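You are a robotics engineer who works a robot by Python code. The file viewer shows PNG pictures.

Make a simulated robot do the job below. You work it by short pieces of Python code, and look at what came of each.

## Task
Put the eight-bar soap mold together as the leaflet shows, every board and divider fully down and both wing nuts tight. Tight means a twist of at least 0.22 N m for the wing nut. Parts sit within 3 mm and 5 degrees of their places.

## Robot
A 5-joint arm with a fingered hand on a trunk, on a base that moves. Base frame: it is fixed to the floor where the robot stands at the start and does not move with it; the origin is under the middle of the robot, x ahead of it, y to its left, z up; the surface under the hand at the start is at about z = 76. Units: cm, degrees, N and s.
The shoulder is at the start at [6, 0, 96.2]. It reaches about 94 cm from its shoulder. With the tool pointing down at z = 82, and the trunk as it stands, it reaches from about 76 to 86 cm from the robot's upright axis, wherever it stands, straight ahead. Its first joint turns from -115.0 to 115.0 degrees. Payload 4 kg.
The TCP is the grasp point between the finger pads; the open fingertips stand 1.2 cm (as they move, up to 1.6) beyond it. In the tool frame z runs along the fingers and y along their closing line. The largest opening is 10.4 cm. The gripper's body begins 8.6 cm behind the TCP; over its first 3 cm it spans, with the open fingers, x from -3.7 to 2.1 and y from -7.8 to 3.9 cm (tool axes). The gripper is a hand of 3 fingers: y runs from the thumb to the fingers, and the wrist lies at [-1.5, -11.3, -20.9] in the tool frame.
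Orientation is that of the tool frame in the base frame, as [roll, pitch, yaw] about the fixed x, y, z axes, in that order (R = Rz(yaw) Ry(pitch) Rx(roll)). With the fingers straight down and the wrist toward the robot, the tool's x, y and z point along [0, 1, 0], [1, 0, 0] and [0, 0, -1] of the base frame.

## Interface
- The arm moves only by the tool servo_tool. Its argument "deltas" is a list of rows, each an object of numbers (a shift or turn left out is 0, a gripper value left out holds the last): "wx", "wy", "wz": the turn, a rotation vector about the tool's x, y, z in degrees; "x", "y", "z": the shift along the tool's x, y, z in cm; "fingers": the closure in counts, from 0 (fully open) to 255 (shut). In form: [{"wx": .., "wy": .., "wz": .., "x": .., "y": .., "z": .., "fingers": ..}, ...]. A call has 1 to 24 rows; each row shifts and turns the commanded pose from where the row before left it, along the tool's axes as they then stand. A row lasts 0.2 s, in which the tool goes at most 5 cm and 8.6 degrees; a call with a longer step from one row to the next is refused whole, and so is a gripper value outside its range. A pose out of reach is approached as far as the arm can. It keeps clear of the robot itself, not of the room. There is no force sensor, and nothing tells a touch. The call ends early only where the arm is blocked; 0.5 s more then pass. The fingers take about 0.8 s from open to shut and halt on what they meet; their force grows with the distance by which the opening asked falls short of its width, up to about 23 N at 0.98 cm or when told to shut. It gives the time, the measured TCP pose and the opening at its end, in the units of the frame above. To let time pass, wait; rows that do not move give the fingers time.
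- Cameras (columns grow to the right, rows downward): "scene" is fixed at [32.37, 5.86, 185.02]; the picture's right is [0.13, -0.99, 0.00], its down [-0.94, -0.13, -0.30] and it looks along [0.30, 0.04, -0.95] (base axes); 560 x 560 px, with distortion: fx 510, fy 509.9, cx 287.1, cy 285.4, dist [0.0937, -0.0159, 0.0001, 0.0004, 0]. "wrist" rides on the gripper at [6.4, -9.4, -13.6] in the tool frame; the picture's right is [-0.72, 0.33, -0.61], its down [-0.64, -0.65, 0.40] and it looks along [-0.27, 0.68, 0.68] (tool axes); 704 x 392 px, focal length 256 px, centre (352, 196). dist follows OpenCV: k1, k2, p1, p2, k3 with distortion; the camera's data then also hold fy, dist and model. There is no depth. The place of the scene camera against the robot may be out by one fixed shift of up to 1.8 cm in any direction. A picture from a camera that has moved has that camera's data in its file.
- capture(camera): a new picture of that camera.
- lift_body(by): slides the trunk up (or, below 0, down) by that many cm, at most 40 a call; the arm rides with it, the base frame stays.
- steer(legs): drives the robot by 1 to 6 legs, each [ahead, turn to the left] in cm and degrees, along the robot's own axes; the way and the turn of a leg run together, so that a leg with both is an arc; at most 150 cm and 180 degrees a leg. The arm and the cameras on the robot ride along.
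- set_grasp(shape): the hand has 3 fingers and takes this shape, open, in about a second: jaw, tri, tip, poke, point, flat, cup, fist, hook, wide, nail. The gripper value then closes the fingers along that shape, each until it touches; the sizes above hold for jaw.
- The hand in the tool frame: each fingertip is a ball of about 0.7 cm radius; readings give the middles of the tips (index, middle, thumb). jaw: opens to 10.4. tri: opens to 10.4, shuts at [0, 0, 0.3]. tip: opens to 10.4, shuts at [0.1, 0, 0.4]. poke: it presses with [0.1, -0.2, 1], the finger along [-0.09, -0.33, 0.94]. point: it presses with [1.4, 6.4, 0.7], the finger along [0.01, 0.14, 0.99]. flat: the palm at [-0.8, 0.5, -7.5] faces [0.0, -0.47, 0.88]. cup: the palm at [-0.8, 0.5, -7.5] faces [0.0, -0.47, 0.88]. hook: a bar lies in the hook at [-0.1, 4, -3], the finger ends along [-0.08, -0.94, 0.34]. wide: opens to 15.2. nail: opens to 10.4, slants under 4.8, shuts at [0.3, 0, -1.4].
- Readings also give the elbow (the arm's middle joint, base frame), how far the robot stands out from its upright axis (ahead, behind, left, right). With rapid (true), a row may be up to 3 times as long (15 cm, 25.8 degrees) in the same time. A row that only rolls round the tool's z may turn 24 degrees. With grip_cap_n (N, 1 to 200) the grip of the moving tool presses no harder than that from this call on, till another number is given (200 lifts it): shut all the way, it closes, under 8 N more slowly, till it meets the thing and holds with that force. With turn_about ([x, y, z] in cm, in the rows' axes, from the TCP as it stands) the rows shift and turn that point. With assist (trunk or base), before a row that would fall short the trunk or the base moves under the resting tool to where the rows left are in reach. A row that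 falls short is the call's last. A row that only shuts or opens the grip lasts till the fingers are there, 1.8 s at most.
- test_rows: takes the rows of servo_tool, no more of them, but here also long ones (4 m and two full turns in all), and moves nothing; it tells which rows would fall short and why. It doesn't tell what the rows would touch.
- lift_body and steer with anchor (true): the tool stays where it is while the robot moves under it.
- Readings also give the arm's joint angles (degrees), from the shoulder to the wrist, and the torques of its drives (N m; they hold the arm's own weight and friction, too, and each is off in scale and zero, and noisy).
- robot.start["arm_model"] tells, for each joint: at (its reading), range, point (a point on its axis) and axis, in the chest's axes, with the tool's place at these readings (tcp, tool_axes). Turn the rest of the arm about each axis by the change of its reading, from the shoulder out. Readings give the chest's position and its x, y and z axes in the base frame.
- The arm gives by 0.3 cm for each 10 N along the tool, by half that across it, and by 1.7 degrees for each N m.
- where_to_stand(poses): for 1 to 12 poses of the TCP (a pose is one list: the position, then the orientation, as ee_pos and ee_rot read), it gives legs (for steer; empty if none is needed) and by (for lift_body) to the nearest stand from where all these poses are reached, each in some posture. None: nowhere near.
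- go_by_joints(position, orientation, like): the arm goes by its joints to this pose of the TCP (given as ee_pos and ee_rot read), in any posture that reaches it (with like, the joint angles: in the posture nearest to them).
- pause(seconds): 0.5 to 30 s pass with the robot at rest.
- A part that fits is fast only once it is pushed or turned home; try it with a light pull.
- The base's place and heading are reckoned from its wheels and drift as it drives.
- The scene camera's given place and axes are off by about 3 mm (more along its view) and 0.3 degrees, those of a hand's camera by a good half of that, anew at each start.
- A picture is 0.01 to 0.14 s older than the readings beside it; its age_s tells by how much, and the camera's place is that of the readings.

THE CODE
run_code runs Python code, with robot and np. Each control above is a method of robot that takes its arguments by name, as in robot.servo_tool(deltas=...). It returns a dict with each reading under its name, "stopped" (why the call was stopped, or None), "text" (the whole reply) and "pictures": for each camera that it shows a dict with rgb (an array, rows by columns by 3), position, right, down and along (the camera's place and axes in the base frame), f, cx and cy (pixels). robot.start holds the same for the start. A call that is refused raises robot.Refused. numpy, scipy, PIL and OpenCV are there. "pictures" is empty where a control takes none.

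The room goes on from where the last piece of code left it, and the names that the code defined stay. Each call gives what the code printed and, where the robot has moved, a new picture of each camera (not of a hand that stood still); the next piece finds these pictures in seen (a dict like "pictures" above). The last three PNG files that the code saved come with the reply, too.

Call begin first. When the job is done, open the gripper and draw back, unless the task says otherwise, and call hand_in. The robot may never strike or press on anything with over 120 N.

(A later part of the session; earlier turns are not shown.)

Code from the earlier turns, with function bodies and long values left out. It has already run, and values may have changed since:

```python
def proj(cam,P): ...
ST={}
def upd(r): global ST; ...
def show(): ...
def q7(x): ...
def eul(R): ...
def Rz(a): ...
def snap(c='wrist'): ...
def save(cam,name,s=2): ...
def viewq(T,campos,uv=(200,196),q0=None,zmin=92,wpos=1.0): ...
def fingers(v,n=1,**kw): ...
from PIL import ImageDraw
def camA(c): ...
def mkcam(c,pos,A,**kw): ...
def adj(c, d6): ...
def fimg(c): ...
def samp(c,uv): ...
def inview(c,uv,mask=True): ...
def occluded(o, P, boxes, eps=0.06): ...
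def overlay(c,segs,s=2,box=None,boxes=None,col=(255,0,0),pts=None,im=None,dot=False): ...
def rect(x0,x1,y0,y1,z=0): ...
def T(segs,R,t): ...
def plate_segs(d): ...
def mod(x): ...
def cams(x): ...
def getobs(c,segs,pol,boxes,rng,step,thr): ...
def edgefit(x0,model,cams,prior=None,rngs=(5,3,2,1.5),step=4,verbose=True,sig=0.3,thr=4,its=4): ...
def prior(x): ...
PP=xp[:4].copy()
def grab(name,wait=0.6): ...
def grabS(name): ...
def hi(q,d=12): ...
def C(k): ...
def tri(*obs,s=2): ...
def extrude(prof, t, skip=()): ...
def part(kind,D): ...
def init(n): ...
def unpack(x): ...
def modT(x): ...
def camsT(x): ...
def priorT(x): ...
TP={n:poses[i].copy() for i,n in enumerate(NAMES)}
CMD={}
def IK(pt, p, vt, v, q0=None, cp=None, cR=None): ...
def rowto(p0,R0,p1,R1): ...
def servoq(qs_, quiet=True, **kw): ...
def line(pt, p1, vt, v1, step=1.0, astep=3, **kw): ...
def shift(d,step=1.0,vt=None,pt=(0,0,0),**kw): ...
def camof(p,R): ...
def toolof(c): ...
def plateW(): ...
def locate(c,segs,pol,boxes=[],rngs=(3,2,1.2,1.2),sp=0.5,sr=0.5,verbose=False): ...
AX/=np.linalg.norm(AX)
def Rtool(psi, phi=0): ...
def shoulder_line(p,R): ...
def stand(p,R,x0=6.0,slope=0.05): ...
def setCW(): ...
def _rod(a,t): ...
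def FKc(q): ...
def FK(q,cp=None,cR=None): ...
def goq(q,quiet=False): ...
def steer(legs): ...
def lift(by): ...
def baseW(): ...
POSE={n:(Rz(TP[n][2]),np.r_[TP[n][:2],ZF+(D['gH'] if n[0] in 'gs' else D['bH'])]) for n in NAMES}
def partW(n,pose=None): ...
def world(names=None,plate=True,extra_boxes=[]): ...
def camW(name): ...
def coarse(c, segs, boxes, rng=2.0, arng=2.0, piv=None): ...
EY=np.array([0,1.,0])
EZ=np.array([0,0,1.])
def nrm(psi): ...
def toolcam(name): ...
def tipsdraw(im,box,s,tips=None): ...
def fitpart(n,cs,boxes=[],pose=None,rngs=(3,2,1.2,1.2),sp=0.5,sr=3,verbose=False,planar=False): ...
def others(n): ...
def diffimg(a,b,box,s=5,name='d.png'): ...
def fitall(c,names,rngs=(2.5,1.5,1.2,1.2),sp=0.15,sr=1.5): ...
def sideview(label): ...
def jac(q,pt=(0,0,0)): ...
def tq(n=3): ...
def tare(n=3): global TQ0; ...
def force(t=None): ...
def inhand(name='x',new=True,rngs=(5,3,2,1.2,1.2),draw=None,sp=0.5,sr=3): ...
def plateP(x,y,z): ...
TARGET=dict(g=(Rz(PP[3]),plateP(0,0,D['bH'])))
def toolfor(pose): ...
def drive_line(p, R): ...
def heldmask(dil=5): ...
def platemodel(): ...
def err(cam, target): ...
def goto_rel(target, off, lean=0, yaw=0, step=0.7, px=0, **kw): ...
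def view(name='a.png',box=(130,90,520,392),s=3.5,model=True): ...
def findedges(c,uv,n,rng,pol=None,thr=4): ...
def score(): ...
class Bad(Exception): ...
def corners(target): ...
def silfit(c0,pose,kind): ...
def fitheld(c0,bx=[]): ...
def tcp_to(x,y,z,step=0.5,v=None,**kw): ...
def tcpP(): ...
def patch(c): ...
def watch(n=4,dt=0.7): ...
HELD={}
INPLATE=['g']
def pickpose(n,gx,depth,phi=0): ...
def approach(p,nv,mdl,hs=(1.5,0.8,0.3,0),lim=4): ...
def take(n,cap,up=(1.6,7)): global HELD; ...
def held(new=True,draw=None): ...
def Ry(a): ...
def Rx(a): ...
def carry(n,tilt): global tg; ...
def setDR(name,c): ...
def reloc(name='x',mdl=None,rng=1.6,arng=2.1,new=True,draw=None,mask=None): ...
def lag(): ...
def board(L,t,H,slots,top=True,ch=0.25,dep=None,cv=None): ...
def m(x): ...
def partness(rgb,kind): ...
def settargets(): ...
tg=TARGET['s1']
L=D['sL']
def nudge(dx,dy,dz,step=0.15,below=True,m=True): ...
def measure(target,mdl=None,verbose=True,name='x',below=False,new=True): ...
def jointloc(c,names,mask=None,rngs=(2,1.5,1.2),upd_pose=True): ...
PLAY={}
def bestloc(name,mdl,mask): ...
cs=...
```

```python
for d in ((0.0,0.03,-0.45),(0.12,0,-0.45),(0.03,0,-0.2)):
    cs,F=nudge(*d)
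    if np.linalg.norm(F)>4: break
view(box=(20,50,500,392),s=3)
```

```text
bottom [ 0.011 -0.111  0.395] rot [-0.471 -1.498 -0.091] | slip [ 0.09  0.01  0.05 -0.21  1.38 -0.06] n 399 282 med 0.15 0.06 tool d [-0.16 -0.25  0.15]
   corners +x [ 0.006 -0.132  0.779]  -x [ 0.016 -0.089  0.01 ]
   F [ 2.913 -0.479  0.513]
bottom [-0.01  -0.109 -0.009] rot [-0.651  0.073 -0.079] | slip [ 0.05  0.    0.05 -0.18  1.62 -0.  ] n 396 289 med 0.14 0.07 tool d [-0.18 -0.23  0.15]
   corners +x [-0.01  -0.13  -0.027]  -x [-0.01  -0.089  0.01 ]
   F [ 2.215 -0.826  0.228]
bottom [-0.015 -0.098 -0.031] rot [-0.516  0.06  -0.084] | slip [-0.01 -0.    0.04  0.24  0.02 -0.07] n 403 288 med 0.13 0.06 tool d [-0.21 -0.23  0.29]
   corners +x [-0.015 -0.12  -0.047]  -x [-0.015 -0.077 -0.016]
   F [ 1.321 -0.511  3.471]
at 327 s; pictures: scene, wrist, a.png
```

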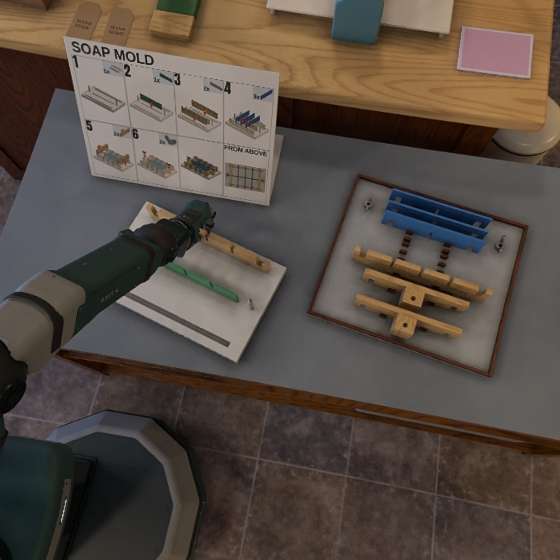

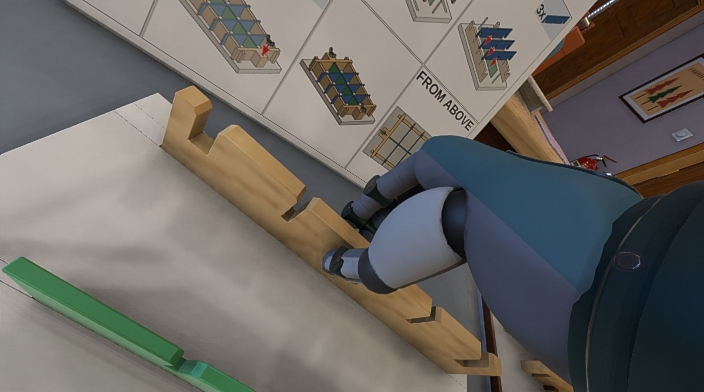

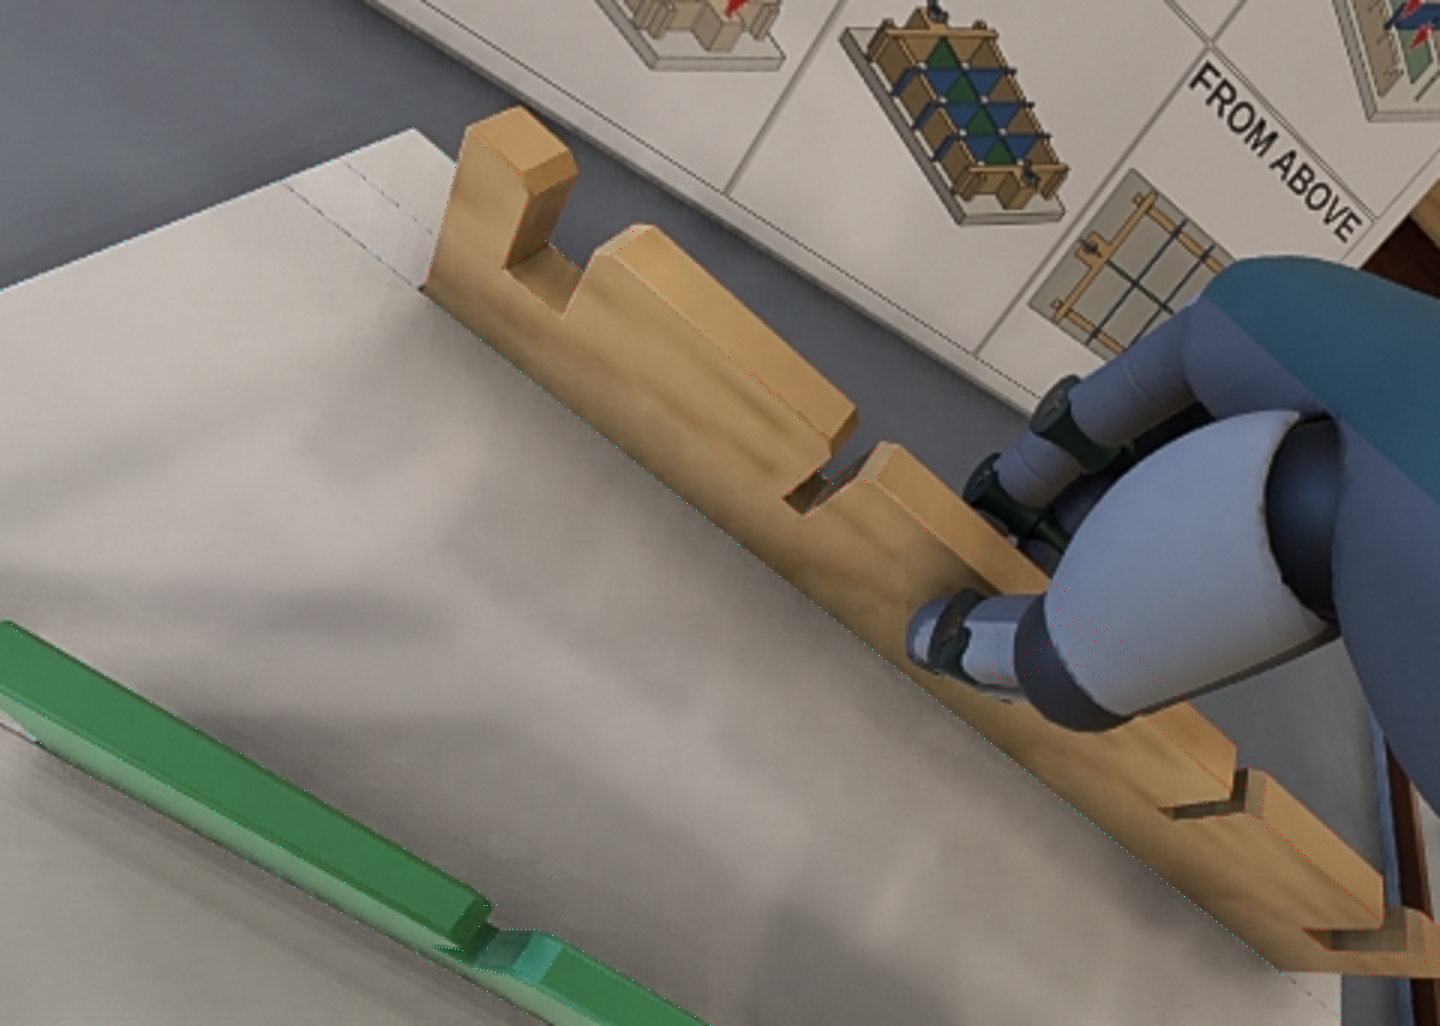

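```python
def release(val,n=None,up=(4,9),back=0.15):
    global HELD
    shift([0,0,back],vt=EY); fingers(val,3,grip_cap_n=200); print('w',ST['w'])
    shift([0,0,up[0]],vt=EY,step=0.7); shift([0,0,up[1]],vt=EY,step=2)
    n=HELD['n']; HELD={}; POSE[n]=TARGET[n]; INPLATE.append(n)
    c=reloc(mdl=platemodel(),rng=0.4,arng=0.0); c=jointloc(c,INPLATE); print(PLAY); return c
c=release(200)
p,R,nv=pickpose('s2',1.9,1.5); d,r=drive_line(p,R); print(d,r)
line([0,0,0],[60,CMD['p'][1],97],EZ,-EZ,step=2.5)
steer([[d,0]])
fingers(225,2); fingers(205,2)
line([0,0,0],p+[0,0,10],EY,nv,step=2.5)
mdl=world(['e2','e1','s2','b2','b3'])
c=reloc(mdl=mdl); print(drive_line(p,R))
pose,x=fitpart('b1',[dict(c,kind='b')],others('b1'),pose=(POSE['b1'][0]@Rx(10),POSE['b1'][1]+POSE['b1'][0]@[0,-0.8,0])); print(x,eul(pose[0]),len(edgefit.rs[0]),np.median(np.abs(edgefit.rs[0])))
overlay(c,partW('b1',pose)[0],4,box=(180,100,420,320),boxes=partW('b1',pose)[1]).save('a.png')
```

```text
w 2.26
reloc coarse [-0.3   0.15  0.  ] dp [ 0.06  -0.303  0.141] drot [ 0.104 -0.115 -0.251] n 581 med 0.13 base [ 8.63 57.54] -93.19
{'g': array([ 0.023, -0.01 ,  0.003,  0.528, -0.001,  0.054]), 's1': array([-0.039, -0.022, -0.001,  0.174, -0.003,  0.017])}
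54.76733895928442 60.657485350479675
t 337.1 p [57.84, -24.42, 97.0] rot [-179.7, 0.1, 67.5] w 2.26 q [-69.2, 18.4, 0.0, 109.7, 0.0, 15.0, 0.1] tq [0.69, -15.23, 0.14, -6.57, 0.03, -0.62, -0.09] base [5.94, 1.42, -91.6] chest [5.87, 1.48, 105.95] stopped None
reloc coarse [ 0.3 -0.2 -0. ] dp [-0.395  0.15  -0.102] drot [ 0.26   0.439 -0.004] n 890 med 0.162 base [5.894 2.309] -92.93
(np.float64(-0.47094381931406953), np.float64(60.284878034258064))
[ 0.002 -0.032  0.144  2.187 -0.079  0.049] [12.187 -0.087 77.798] 111 0.07751702750488644
at 342 s; pictures: scene, wrist, a.png
```

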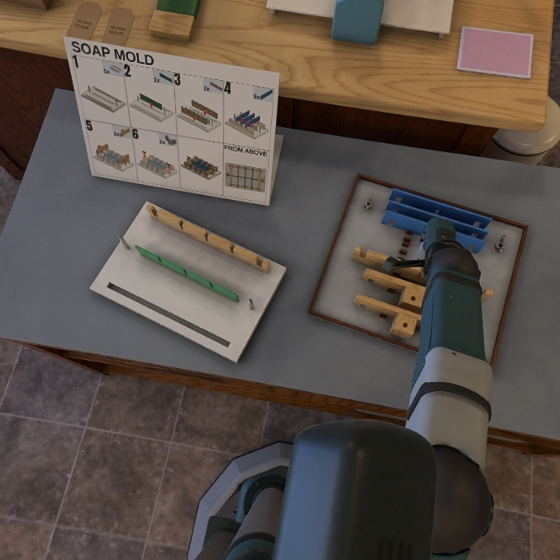

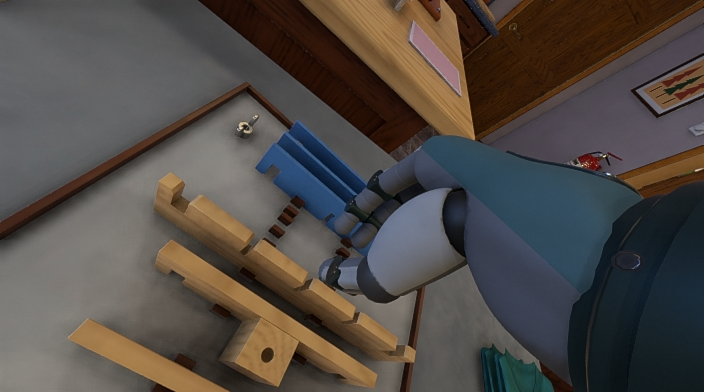

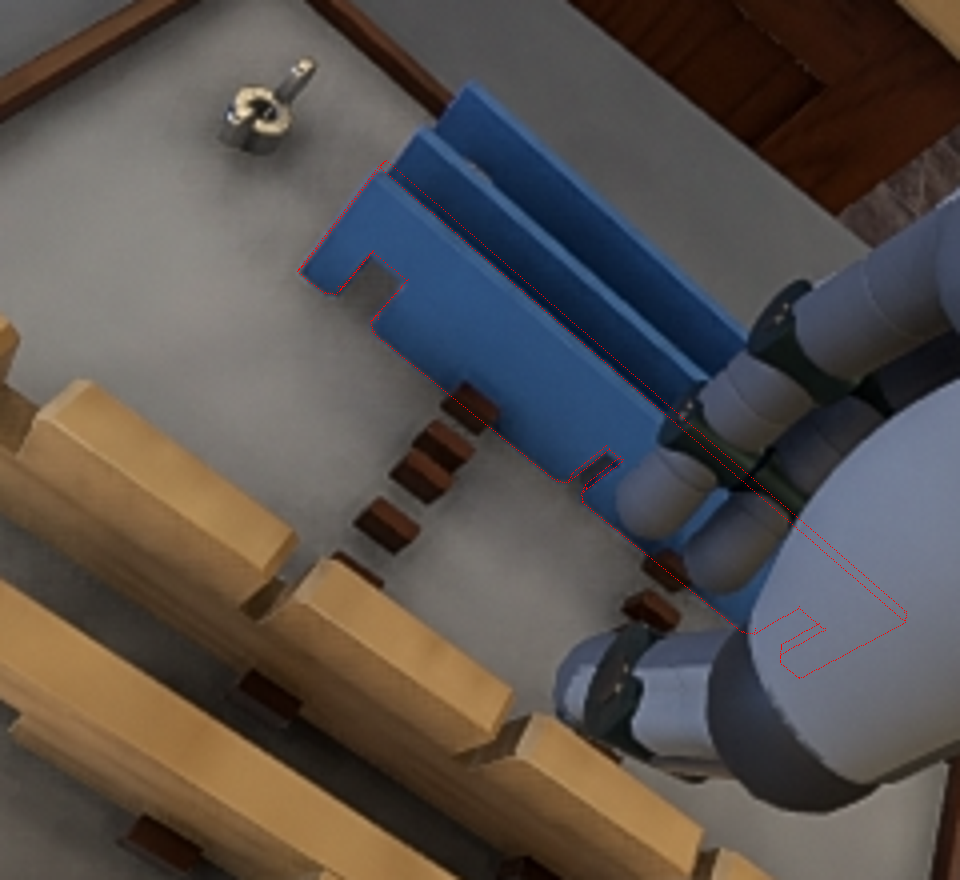

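```python
c=approach(p,nv,mdl)
take('s2',12)
upd(robot.pause(seconds=1.5)); held()
OFF=[np.eye(3),np.zeros(3)]
carry('s2',-4.5); view(box=(20,50,500,392),s=3)
```

```text
reloc coarse None dp [-0.09  -0.019  0.087] drot [ 0.23   0.391 -0.07 ] n 983 med 0.173 base [5.826 2.372] -93.0
1.5 [ 0.491 -0.046 -0.553]
0.8 [ 0.283  0.039 -0.365]
0.3 [ 0.762 -0.138 -0.907]
0 [ 0.616 -0.014 -0.578]
w 0.73 [[0.55, 1.12, 0.4], [-1.1, 1.1, 0.41], [-0.04, -1.03, 0.27]] [ 0.415  0.012 -1.764]
w 0.74 [-0.006  0.016 -1.348]
held slip [-0.24 -0.31  0.08  2.74 -2.79 -0.72] t [-2.13   0.312 -1.585] lean,tilt,yaw [ 2.76 -2.77 76.98] n 545 med 0.13 w 0.74
held slip [ 0.06  0.1  -0.02  0.13  0.97 -0.32] t [-2.07   0.216 -1.575] lean,tilt,yaw [ 2.9  -1.79 76.7 ] n 558 med 0.14 w 0.51
held slip [-0.03  0.02 -0.04 -0.12 -1.06 -0.4 ] t [-2.103  0.196 -1.532] lean,tilt,yaw [ 2.8  -2.83 76.69] n 550 med 0.16 w 0.51
-51.77707209769579 41.493940277391836
t 363.2 p [63.79, 38.14, 96.9] rot [-179.7, -0.4, 79.0] w 0.47 q [-81.6, 20.5, 0.0, 106.9, 0.0, 15.9, 0.6] tq [-0.57, -16.48, 0.23, -7.35, 0.01, -0.68, -0.02] base [7.36, 53.25, -91.9] chest [7.6, 53.11, 105.79] stopped None
held slip [-0.05  0.02 -0.08 -1.73 -1.68  2.28] t [-2.151  0.17  -1.446] lean,tilt,yaw [ 0.93 -4.62 78.67] n 560 med 0.15 w 0.47
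held slip [-0.    0.   -0.01  0.18 -0.36 -1.25] t [-2.153  0.165 -1.441] lean,tilt,yaw [ 0.36 -8.17 69.64] n 549 med 0.12 w 0.51
reloc coarse [ 0.4 -0.  -0. ] dp [-0.517  0.134 -0.08 ] drot [0.114 0.359 0.129] n 438 med 0.042 base [ 8.294 53.889] -93.12
Traceback (most recent call last):
  File "code68", line 6, in <module>
    carry('s2',-4.5); view(box=(20,50,500,392),s=3)
    ~~~~~^^^^^^^^^^^
  File "code56", line 12, in carry
    held(); c=reloc(new=False,mdl=platemodel(),mask=heldmask()); VIEWS['x'].pop('mask')
                                                                 ~~~~~~~~~~~~~~^^^^^^^^
KeyError: 'mask'
at 366 s; pictures: scene, wrist
```

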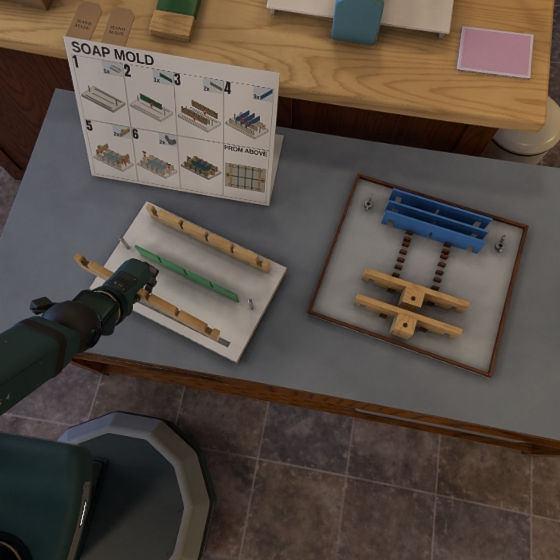

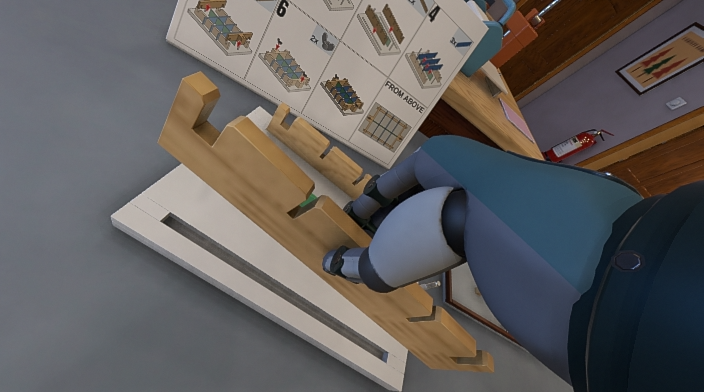

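```python
measure(tg,new=False); corners(tg); print(CMD['q'])
goto_rel(tg,[0.6,0,4],px=-L,step=1); measure(tg); corners(tg)
goto_rel(tg,[0.6,0,1.8],px=-L,step=0.4); measure(tg); cs=corners(tg); tare(2)
for i in range(4):
    if abs(cs[1][1]+0.03)<0.035 and 1.0<cs[1][2]<1.3: break
    cs,F=nudge(0,-cs[1][1]-0.03,1.15-cs[1][2])
view(box=(20,50,500,392),s=3)
```

```text
bottom [ 0.843  0.584 10.956] rot [ 0.601 -8.052 -1.161] | slip [ 0. -0. -0.  0.  0. -0.] n 549 450 med 0.12 0.05 tool d [ 0.04  0.   -0.02]
   corners +x [ 0.695  0.276 13.015]  -x [0.991 0.892 8.897]
[-77.794  13.306   0.    126.126   0.      2.549   5.613]
bottom [0.505 0.059 5.856] rot [ 0.096 -7.603 -0.285] | slip [-0.01 -0.01 -0.01  0.03 -0.32 -0.07] n 540 580 med 0.12 0.07 tool d [0.01 0.06 0.05]
   corners +x [ 0.375 -0.015  7.802]  -x [0.634 0.134 3.909]
bottom [ 0.476 -0.047  3.684] rot [ 0.06  -7.335  0.209] | slip [-0.    0.    0.    0.07 -0.11 -0.06] n 544 582 med 0.14 0.08 tool d [0.02 0.01 0.04]
   corners +x [0.356 0.005 5.562]  -x [ 0.597 -0.1    1.806]
bottom [0.539 0.04  3.046] rot [-0.287 -7.905  0.537] | slip [-0.03  0.01 -0.02 -0.33 -0.55  0.34] n 541 552 med 0.16 0.08 tool d [0.04 0.05 0.07]
   corners +x [0.399 0.182 5.069]  -x [ 0.68  -0.103  1.023]
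   F [ 0.012 -0.837 -1.156]
bottom [0.564 0.079 3.147] rot [-0.297 -7.967  0.553] | slip [-0.   -0.   -0.    0.   -0.05  0.01] n 543 550 med 0.16 0.07 tool d [0.06 0.02 0.04]
   corners +x [0.422 0.226 5.186]  -x [ 0.707 -0.068  1.108]
   F [-0.088  0.108  0.22 ]
bottom [0.547 0.144 3.187] rot [-0.295 -7.968  0.556] | slip [-0.    0.    0.   -0.01 -0.01  0.  ] n 540 549 med 0.15 0.08 tool d [0.05 0.04 0.04]
   corners +x [0.404 0.292 5.227]  -x [ 0.69  -0.004  1.148]
   F [-0.089  0.126  0.246]
at 375 s; pictures: scene, wrist, a.png
```

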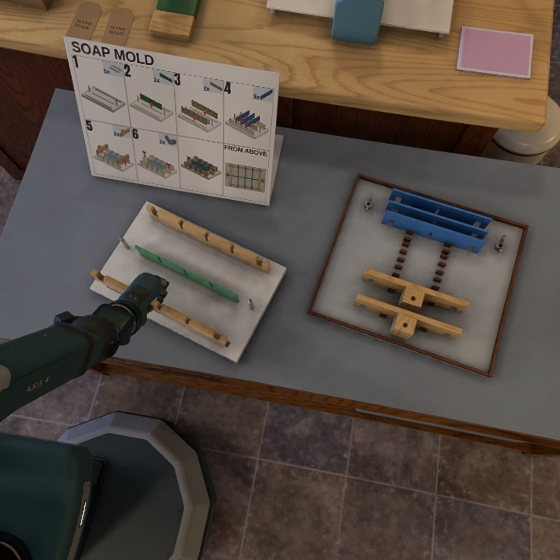

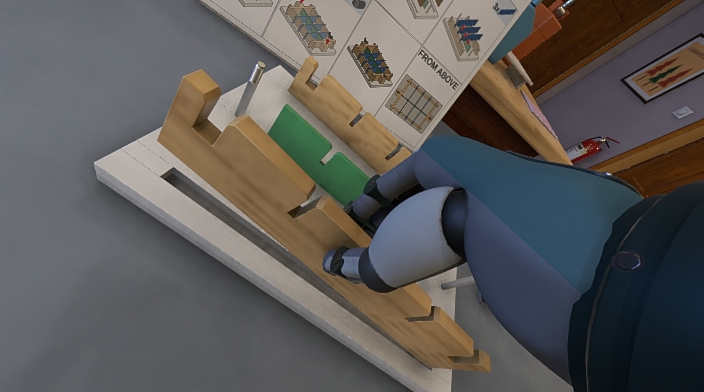

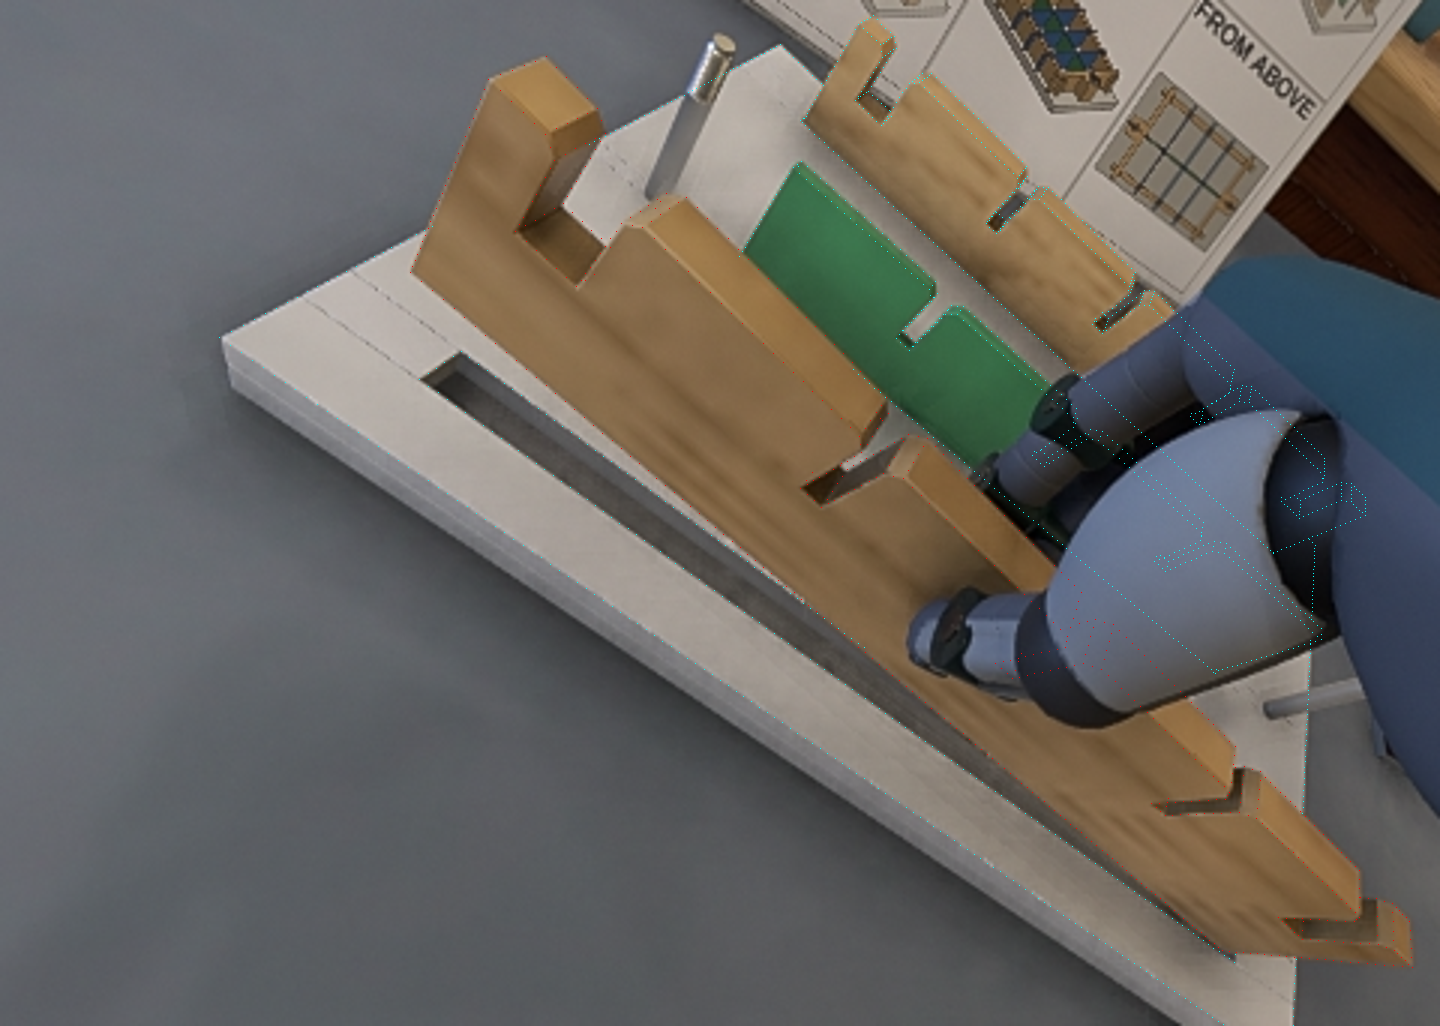

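```python
cs,F=nudge(0,-0.02,-0.5)
```

```text
bottom [0.552 0.137 2.751] rot [-0.339 -8.025  0.68 ] | slip [-0.   -0.01 -0.01 -0.06 -0.05  0.11] n 529 530 med 0.15 0.08 tool d [0.05 0.07 0.11]
   corners +x [0.407 0.317 4.805]  -x [ 0.697 -0.043  0.698]
   F [ 0.034 -0.917 -1.129]
at 376 s; pictures: scene, wrist
```

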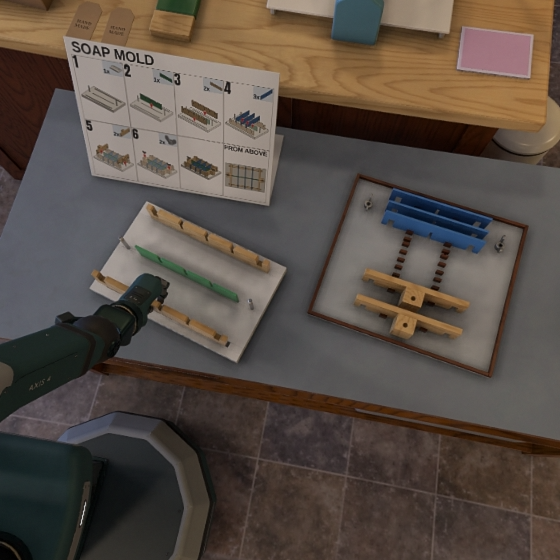

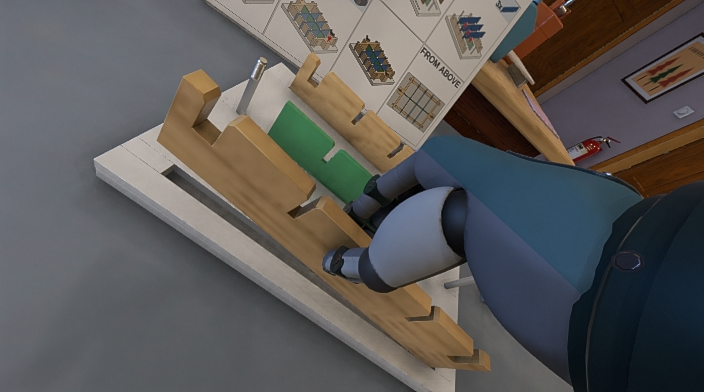

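```python
for d in ((0,-0.15,-0.7),(0,0,-0.7),(-0.08,0,-0.7)):
    cs,F=nudge(*d,step=0.2)
    if np.linalg.norm(F)>4.5: break
```

```text
bottom [ 0.473 -0.018  2.004] rot [-0.186 -7.8    0.232] | slip [ 0.01  0.02  0.01  0.07  0.21 -0.43] n 510 536 med 0.16 0.07 tool d [-0.02  0.03  0.05]
   corners +x [0.337 0.045 4.001]  -x [ 0.609 -0.081  0.008]
   F [ 0.105 -1.439 -2.077]
bottom [ 0.292 -0.019  1.37 ] rot [-0.373 -5.274  0.238] | slip [ 0.1   0.01  0.09 -0.2   2.49 -0.02] n 491 537 med 0.14 0.08 tool d [-0.02  0.04  0.04]
   corners +x [0.229 0.047 2.722]  -x [ 0.354 -0.084  0.018]
   F [ 0.027 -1.387 -1.685]
bottom [ 0.004 -0.032  0.796] rot [-1.383 -2.956  0.214] | slip [ 0.09  0.04  0.08 -1.09  2.24  0.05] n 459 497 med 0.17 0.10 tool d [-0.07  0.1   0.1 ]
   corners +x [-0.016  0.032  1.554]  -x [ 0.024 -0.096  0.038]
   F [ 0.271 -2.812 -2.481]
at 382 s; pictures: scene, wrist
```

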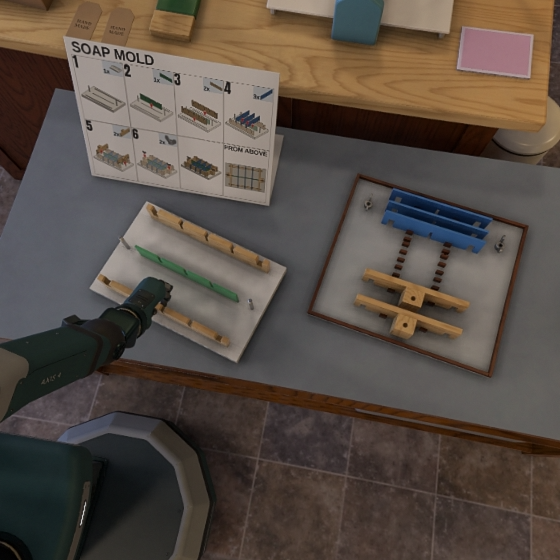

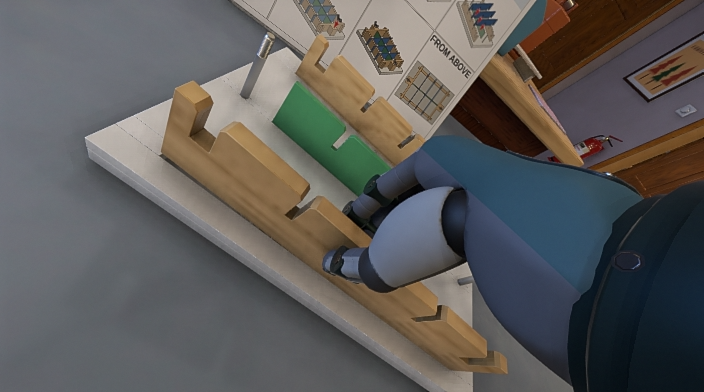

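```python
tare(1)
for d in ((0.06,-0.08,-0.45),(0.12,0,-0.45),(0.03,0,-0.25)):
    cs,F=nudge(*d)
    if np.linalg.norm(F)>4.5: break
view(box=(20,50,500,392),s=3)
```

```text
bottom [-0.003 -0.078  0.419] rot [-0.172 -1.685 -0.036] | slip [ 0.06 -0.04  0.04  1.28  1.31 -0.28] n 411 496 med 0.17 0.10 tool d [-0.05  0.04  0.14]
   corners +x [-0.009 -0.087  0.852]  -x [ 0.004 -0.07  -0.013]
   F [-0.046  0.811 -0.233]
bottom [ 0.018 -0.062  0.012] rot [0.296 0.036 0.057] | slip [ 0.02 -0.04  0.04  0.42  1.86  0.01] n 410 498 med 0.19 0.10 tool d [0.01 0.05 0.14]
   corners +x [ 0.018 -0.047  0.003]  -x [ 0.018 -0.077  0.021]
   F [-1.201  0.225 -1.302]
bottom [ 0.014 -0.071 -0.004] rot [-0.17  -0.011  0.077] | slip [-0.02  0.02  0.05 -0.46  0.02  0.01] n 407 495 med 0.19 0.11 tool d [-0.01  0.08  0.33]
   corners +x [ 0.014 -0.051 -0.002]  -x [ 0.014 -0.091 -0.007]
   F [-1.868  0.152  2.637]
at 387 s; pictures: scene, wrist, a.png
```

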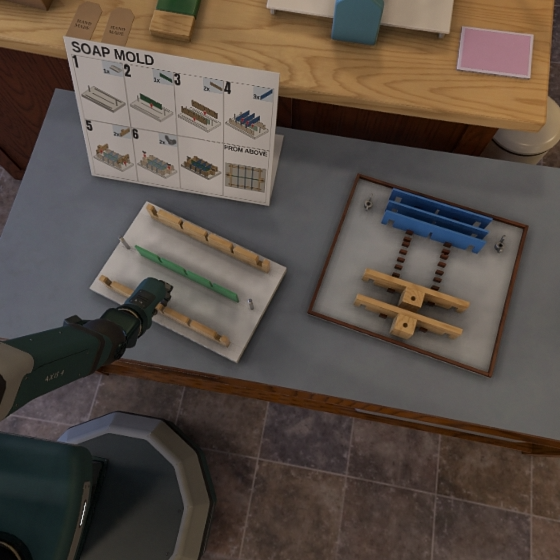

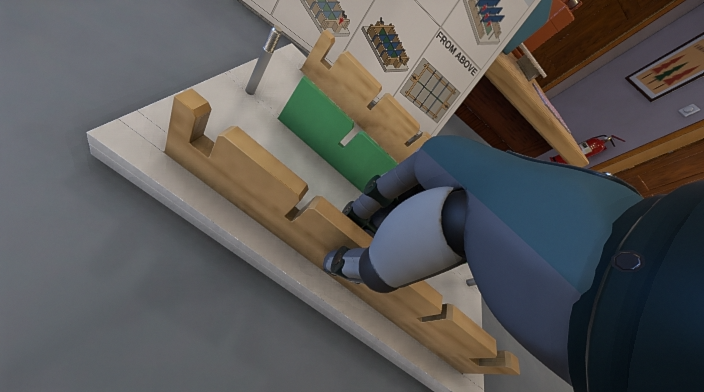

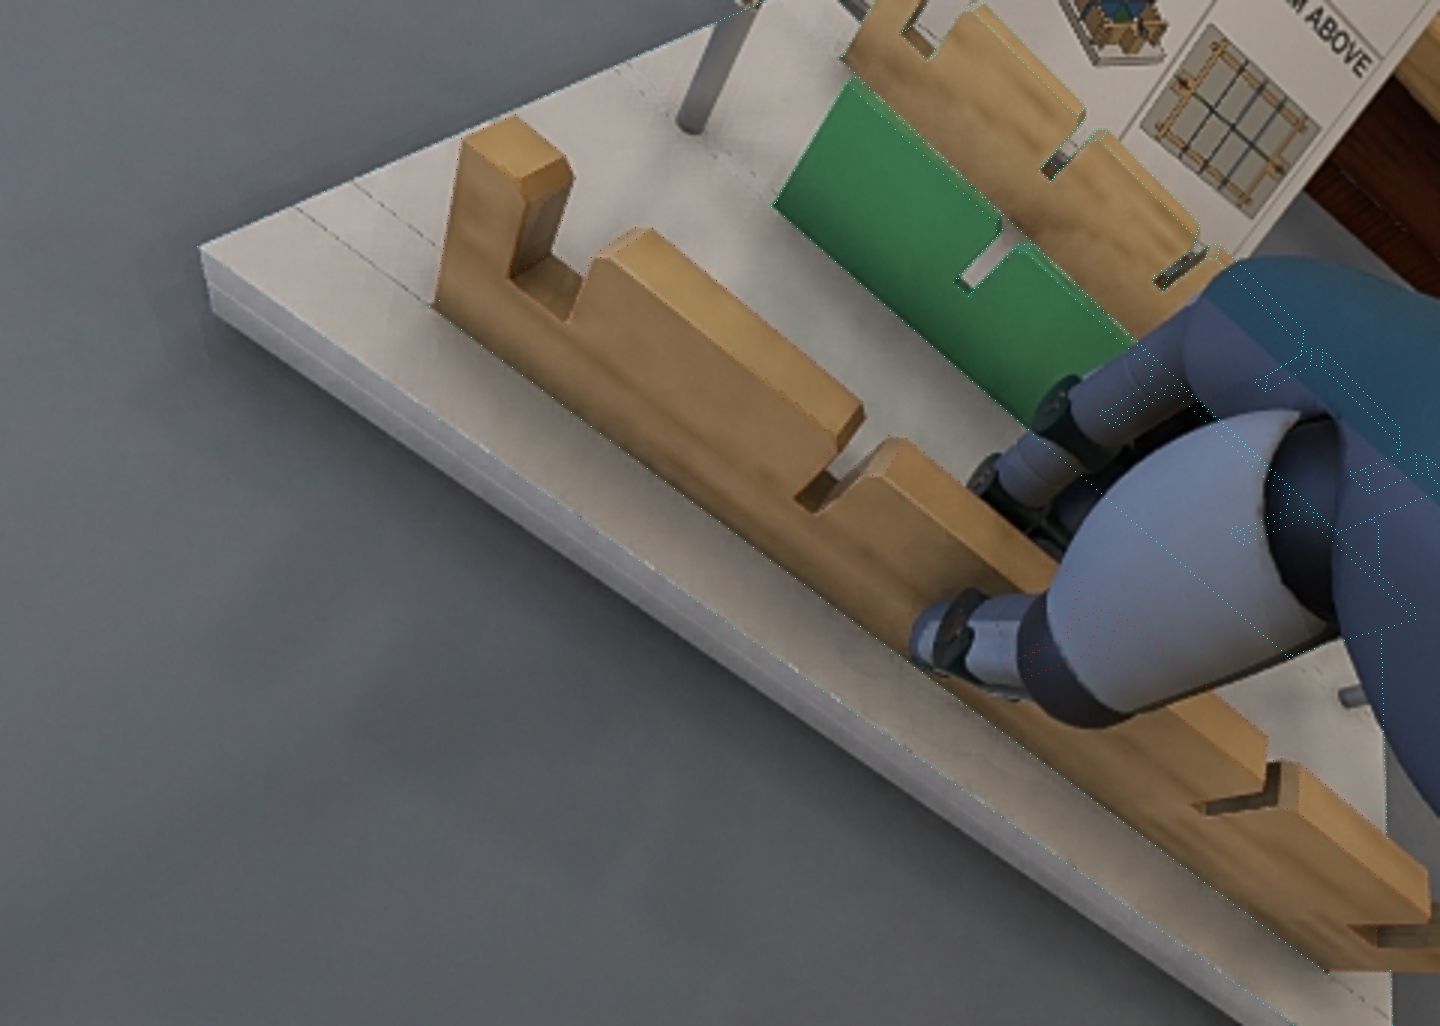

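```python
c=release(200)
goq([-90,-5,0,105,0,25,0]); goq([-110,-5,0,105,0,35,-100])
c=grab('room1'); save(c,'a.png')
```

```text
w 2.13
reloc coarse [-0.15  0.15 -0.2 ] dp [-0.002  0.07   0.15 ] drot [0.122 0.281 0.132] n 755 med 0.156 base [ 8.252 53.848] -92.99
{'g': array([ 0.016, -0.002, -0.002, -0.099, -0.   , -0.006]), 's1': array([-0.032, -0.002,  0.004, -0.005, -0.   ,  0.008]), 's2': array([ 0.004, -0.022, -0.005,  0.211, -0.001,  0.021])}
t 394.0 p [61.01, 46.7, 121.09] rot [162.1, -0.1, 87.8] w 2.13 q [-89.9, -5.0, 0.0, 105.1, 0.0, 25.0, 0.2] tq [-0.32, -8.93, 0.18, -7.69, 0.05, -0.87, -0.01] base [7.36, 53.23, -91.8] chest [7.62, 53.12, 105.78] stopped None
Traceback (most recent call last):
  File "code73", line 3, in <module>
    goq([-90,-5,0,105,0,25,0]); goq([-110,-5,0,105,0,35,-100])
                                ~~~^^^^^^^^^^^^^^^^^^^^^^^^^^^
  File "code29", line 21, in goq
    r=robot.go_by_joints(position=p.tolist(),orientation=eul(R).tolist(),like=list(map(float,q)))
Refused: it found no way there; nothing moved
at 394 s; pictures: scene, wrist
```

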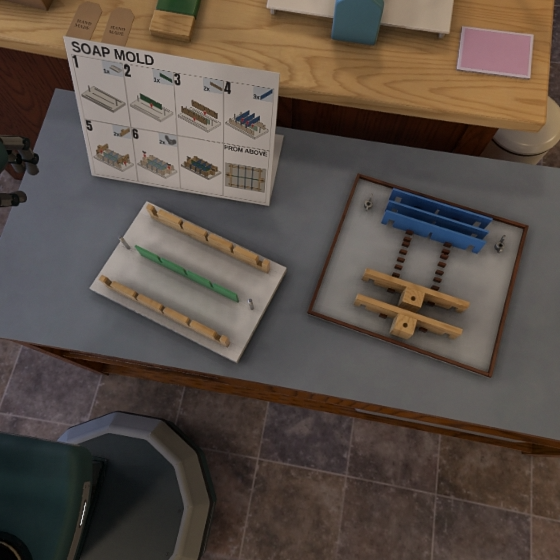

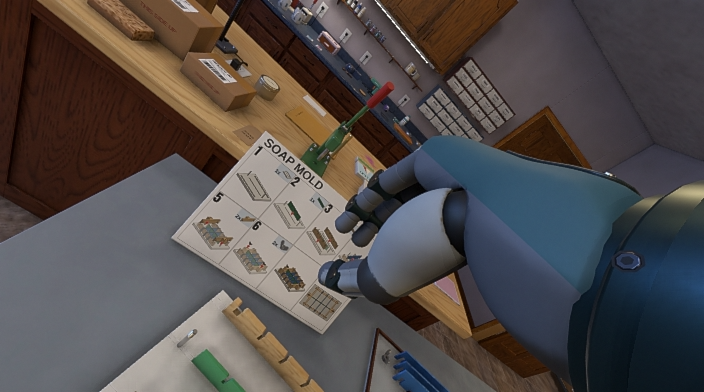

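```python
goq([-92,-5,0,95,0,55,-25])
c=grab('room1'); cw=camW('room1')
segs=[]
for x in range(-40,141,20): segs.append(np.array([[x,60,0],[x,200,0.]]))
for y in range(60,201,20): segs.append(np.array([[-40,y,0],[140,y,0.]]))
im=overlay(cw,segs,2,dot=True); d=ImageDraw.Draw(im)
for x in range(-40,141,20):
    for y in range(60,201,20):
        if (np.array([x,y,0])-cw['position'])@cw['along']>10:
            u,v=proj(cw,[x,y,0])[0]*2; d.text((u,v),'%d,%d'%(x,y),fill=(255,255,0))
im.save('a.png')
```

```text
t 395.3 p [54.06, 46.92, 122.11] rot [-175.4, 14.1, 111.0] w 2.13 q [-92.1, -4.9, 0.0, 95.1, 0.0, 54.8, -25.0] tq [0.42, -8.56, 0.18, -7.85, 0.03, -0.44, -0.01] base [7.36, 53.23, -91.8] chest [7.59, 53.14, 105.79] stopped None
at 396 s; pictures: scene, wrist, a.png
```

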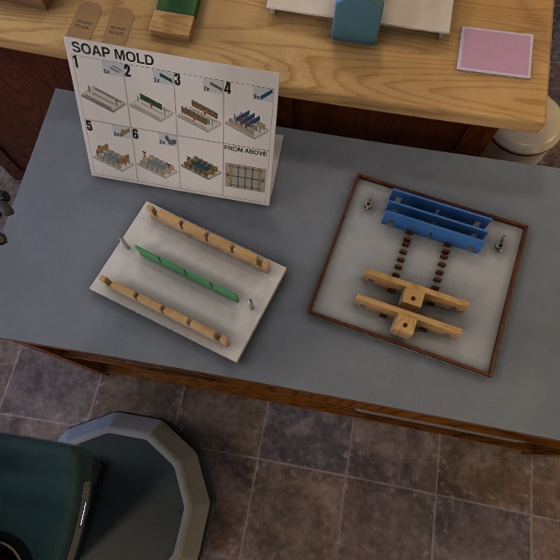

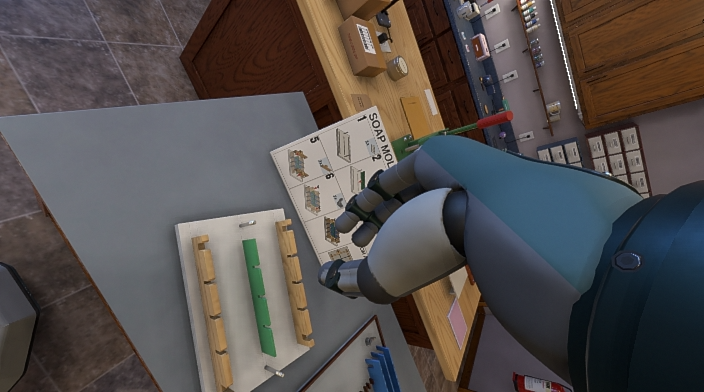

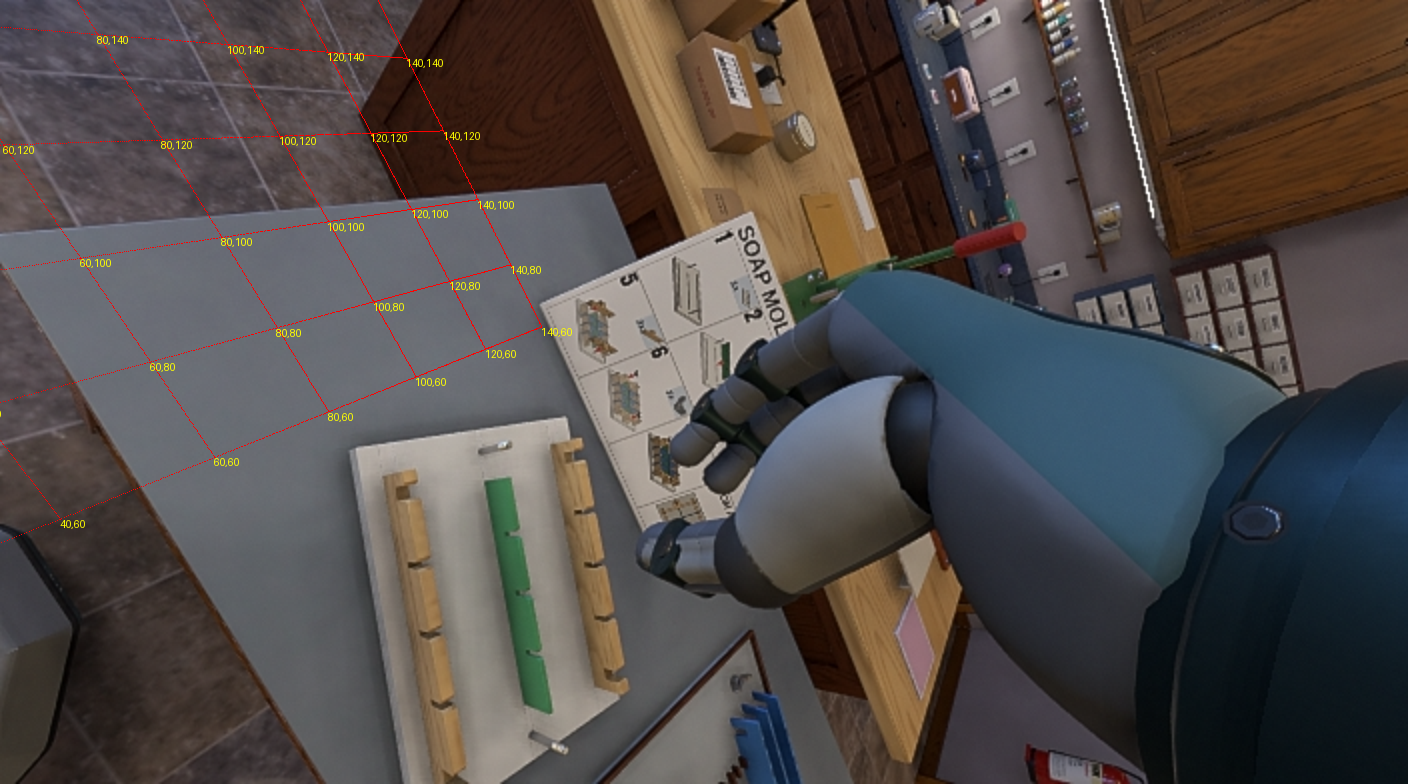

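```python
PHI=None
for ph in (13.3,-13.3):
    a=Rtool(0,ph)@AX; dl=np.degrees(np.arctan2(a[1],a[0])); print(ph,dl)
    if dl>0: PHI=ph
RB=Rz(PP[3]-90)   # cross pieces as they arrive from the left end: thickness axis toward the robot
TARGET.update(b3=(RB,plateP(-6.2,0,5)),b2=(RB,plateP(0,0,5)),b1=(RB,plateP(6.2,0,5)),e1=(RB,plateP(12.75,0,5)))
def stand_facing(p,R,h,fix,val):
    # base centre for heading h with coordinate fix (0=x,1=y) = val
    w,a=shoulder_line(p,R); e=6*nrm(h)[:2]; r=(w[fix]-e[fix]-val)/a[fix]; return w-r*a-e,r
p,R,nv=pickpose('b3',0.25,1.0,PHI); bA,r=stand_facing(p,R,0,0,8.0); print(bA,r)
for n in ('b3','b2','b1','e1'):
    Rt=TARGET[n][0]@POSE[n][0].T@R if n!='b1' else Rt
    print(n,stand_facing(TARGET[n][1],Rt,-90,1,106.5))
goq([-90,-5,0,110,0,38,0]); print(CMD['p'])
b,h=baseW(); d=(bA[1]-b[1])/np.sin(np.radians(h)); print(d,b+d*nrm(h)[:2])
```

```text
13.3 16.98234970925606
-13.3 -16.972086551890833
[  8.    -30.004] 65.90787933747724
b3 (array([ 62.461, 106.5  ]), np.float64(66.619377355239))
b2 (array([ 64.275, 106.5  ]), np.float64(60.75662087196813))
b1 (array([ 66.087, 106.5  ]), np.float64(54.89386229237851))
e1 (array([ 67.996, 106.5  ]), np.float64(48.70019607292036))
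t 397.7 p [54.77, 46.95, 113.35] rot [-180.0, 0.0, 88.0] w 2.13 q [-90.0, -5.0, 0.0, 110.2, 0.0, 37.7, -0.1] tq [0.29, -8.38, 0.18, -7.85, 0.03, -0.59, -0.07] base [7.36, 53.23, -91.8] chest [7.59, 53.13, 105.79] stopped None
[ 55.275  46.895 113.705]
83.96613391109534 [  3.873 -30.004]
at 398 s; pictures: scene, wrist
```

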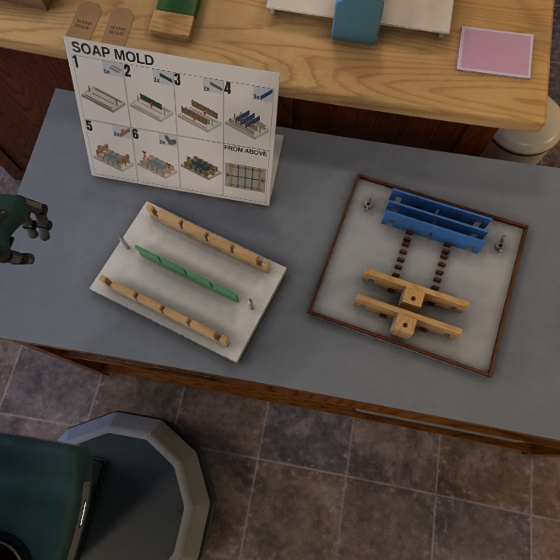

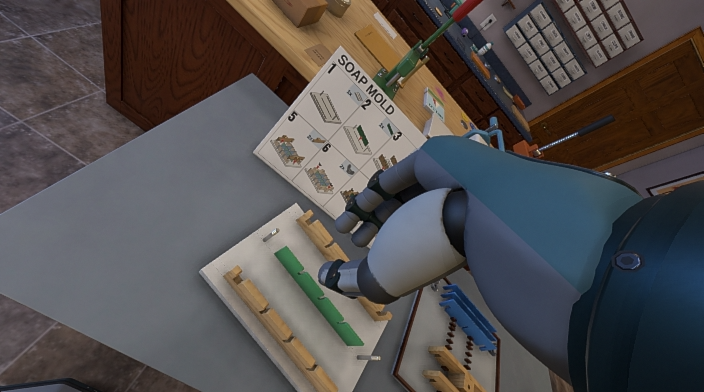

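```python
steer([[d,0],[0,-h],[4.1,0]])
goq([-10,0,0,110,0,33,0])
q=IK([0,0,0],p+[0,0,11],EY,nv,[-5,50,0,60,0,30,20]); print(q,IK.err)
goq(q)
POSE['b1']=(Rz(TP['b1'][2])@Rx(10),np.r_[TP['b1'][:2],81.45]+Rz(TP['b1'][2])@[0,-0.8,0])
mdl=world(['e2','e1','b2','b3']+INPLATE,extra_boxes=partW('b1')[1])
c=reloc(mdl=mdl,rng=2.4,draw='a.png'); print(stand_facing(p,R,baseW()[1],0,baseW()[0][0]))
```

```text
t 406.9 p [12.43, 16.91, 113.57] rot [180.0, 0.0, -179.2] w 2.13 q [-90.0, -5.0, 0.0, 110.2, 0.0, 37.7, -0.1] tq [-0.3, -8.89, 0.17, -7.63, 0.03, -0.58, -0.01] base [8.76, -30.72, 0.6] chest [8.46, -30.58, 105.92] stopped None
t 409.8 p [62.98, -19.77, 110.29] rot [-179.9, 0.1, 100.9] w 2.13 q [-10.1, 0.0, 0.0, 109.9, 0.0, 33.2, -0.2] tq [0.5, -10.7, 0.23, -7.24, 0.01, -0.65, -0.07] base [8.75, -30.72, 0.6] chest [8.59, -30.65, 105.84] stopped None
[-5.18  50.193  0.    67.475  0.    23.296 21.5  ] 3.95542459085546e-14
t 412.1 p [88.23, -20.29, 91.54] rot [-179.9, -13.3, 78.8] w 2.13 q [-5.1, 50.5, 0.0, 67.1, 0.0, 23.5, 21.4] tq [-0.25, -23.08, 0.19, -7.13, 0.03, -0.67, -0.03] base [8.75, -30.72, 0.6] chest [8.6, -30.65, 105.84] stopped None
reloc coarse [ 0.05 -1.45 -0.9 ] dp [0.119 1.263 0.121] drot [0.057 0.556 0.87 ] n 444 med 0.064 base [  8.166 -29.967] 0.49
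(array([  8.166, -30.041]), np.float64(65.74166514847408))
at 413 s; pictures: scene, wrist, a.png
```

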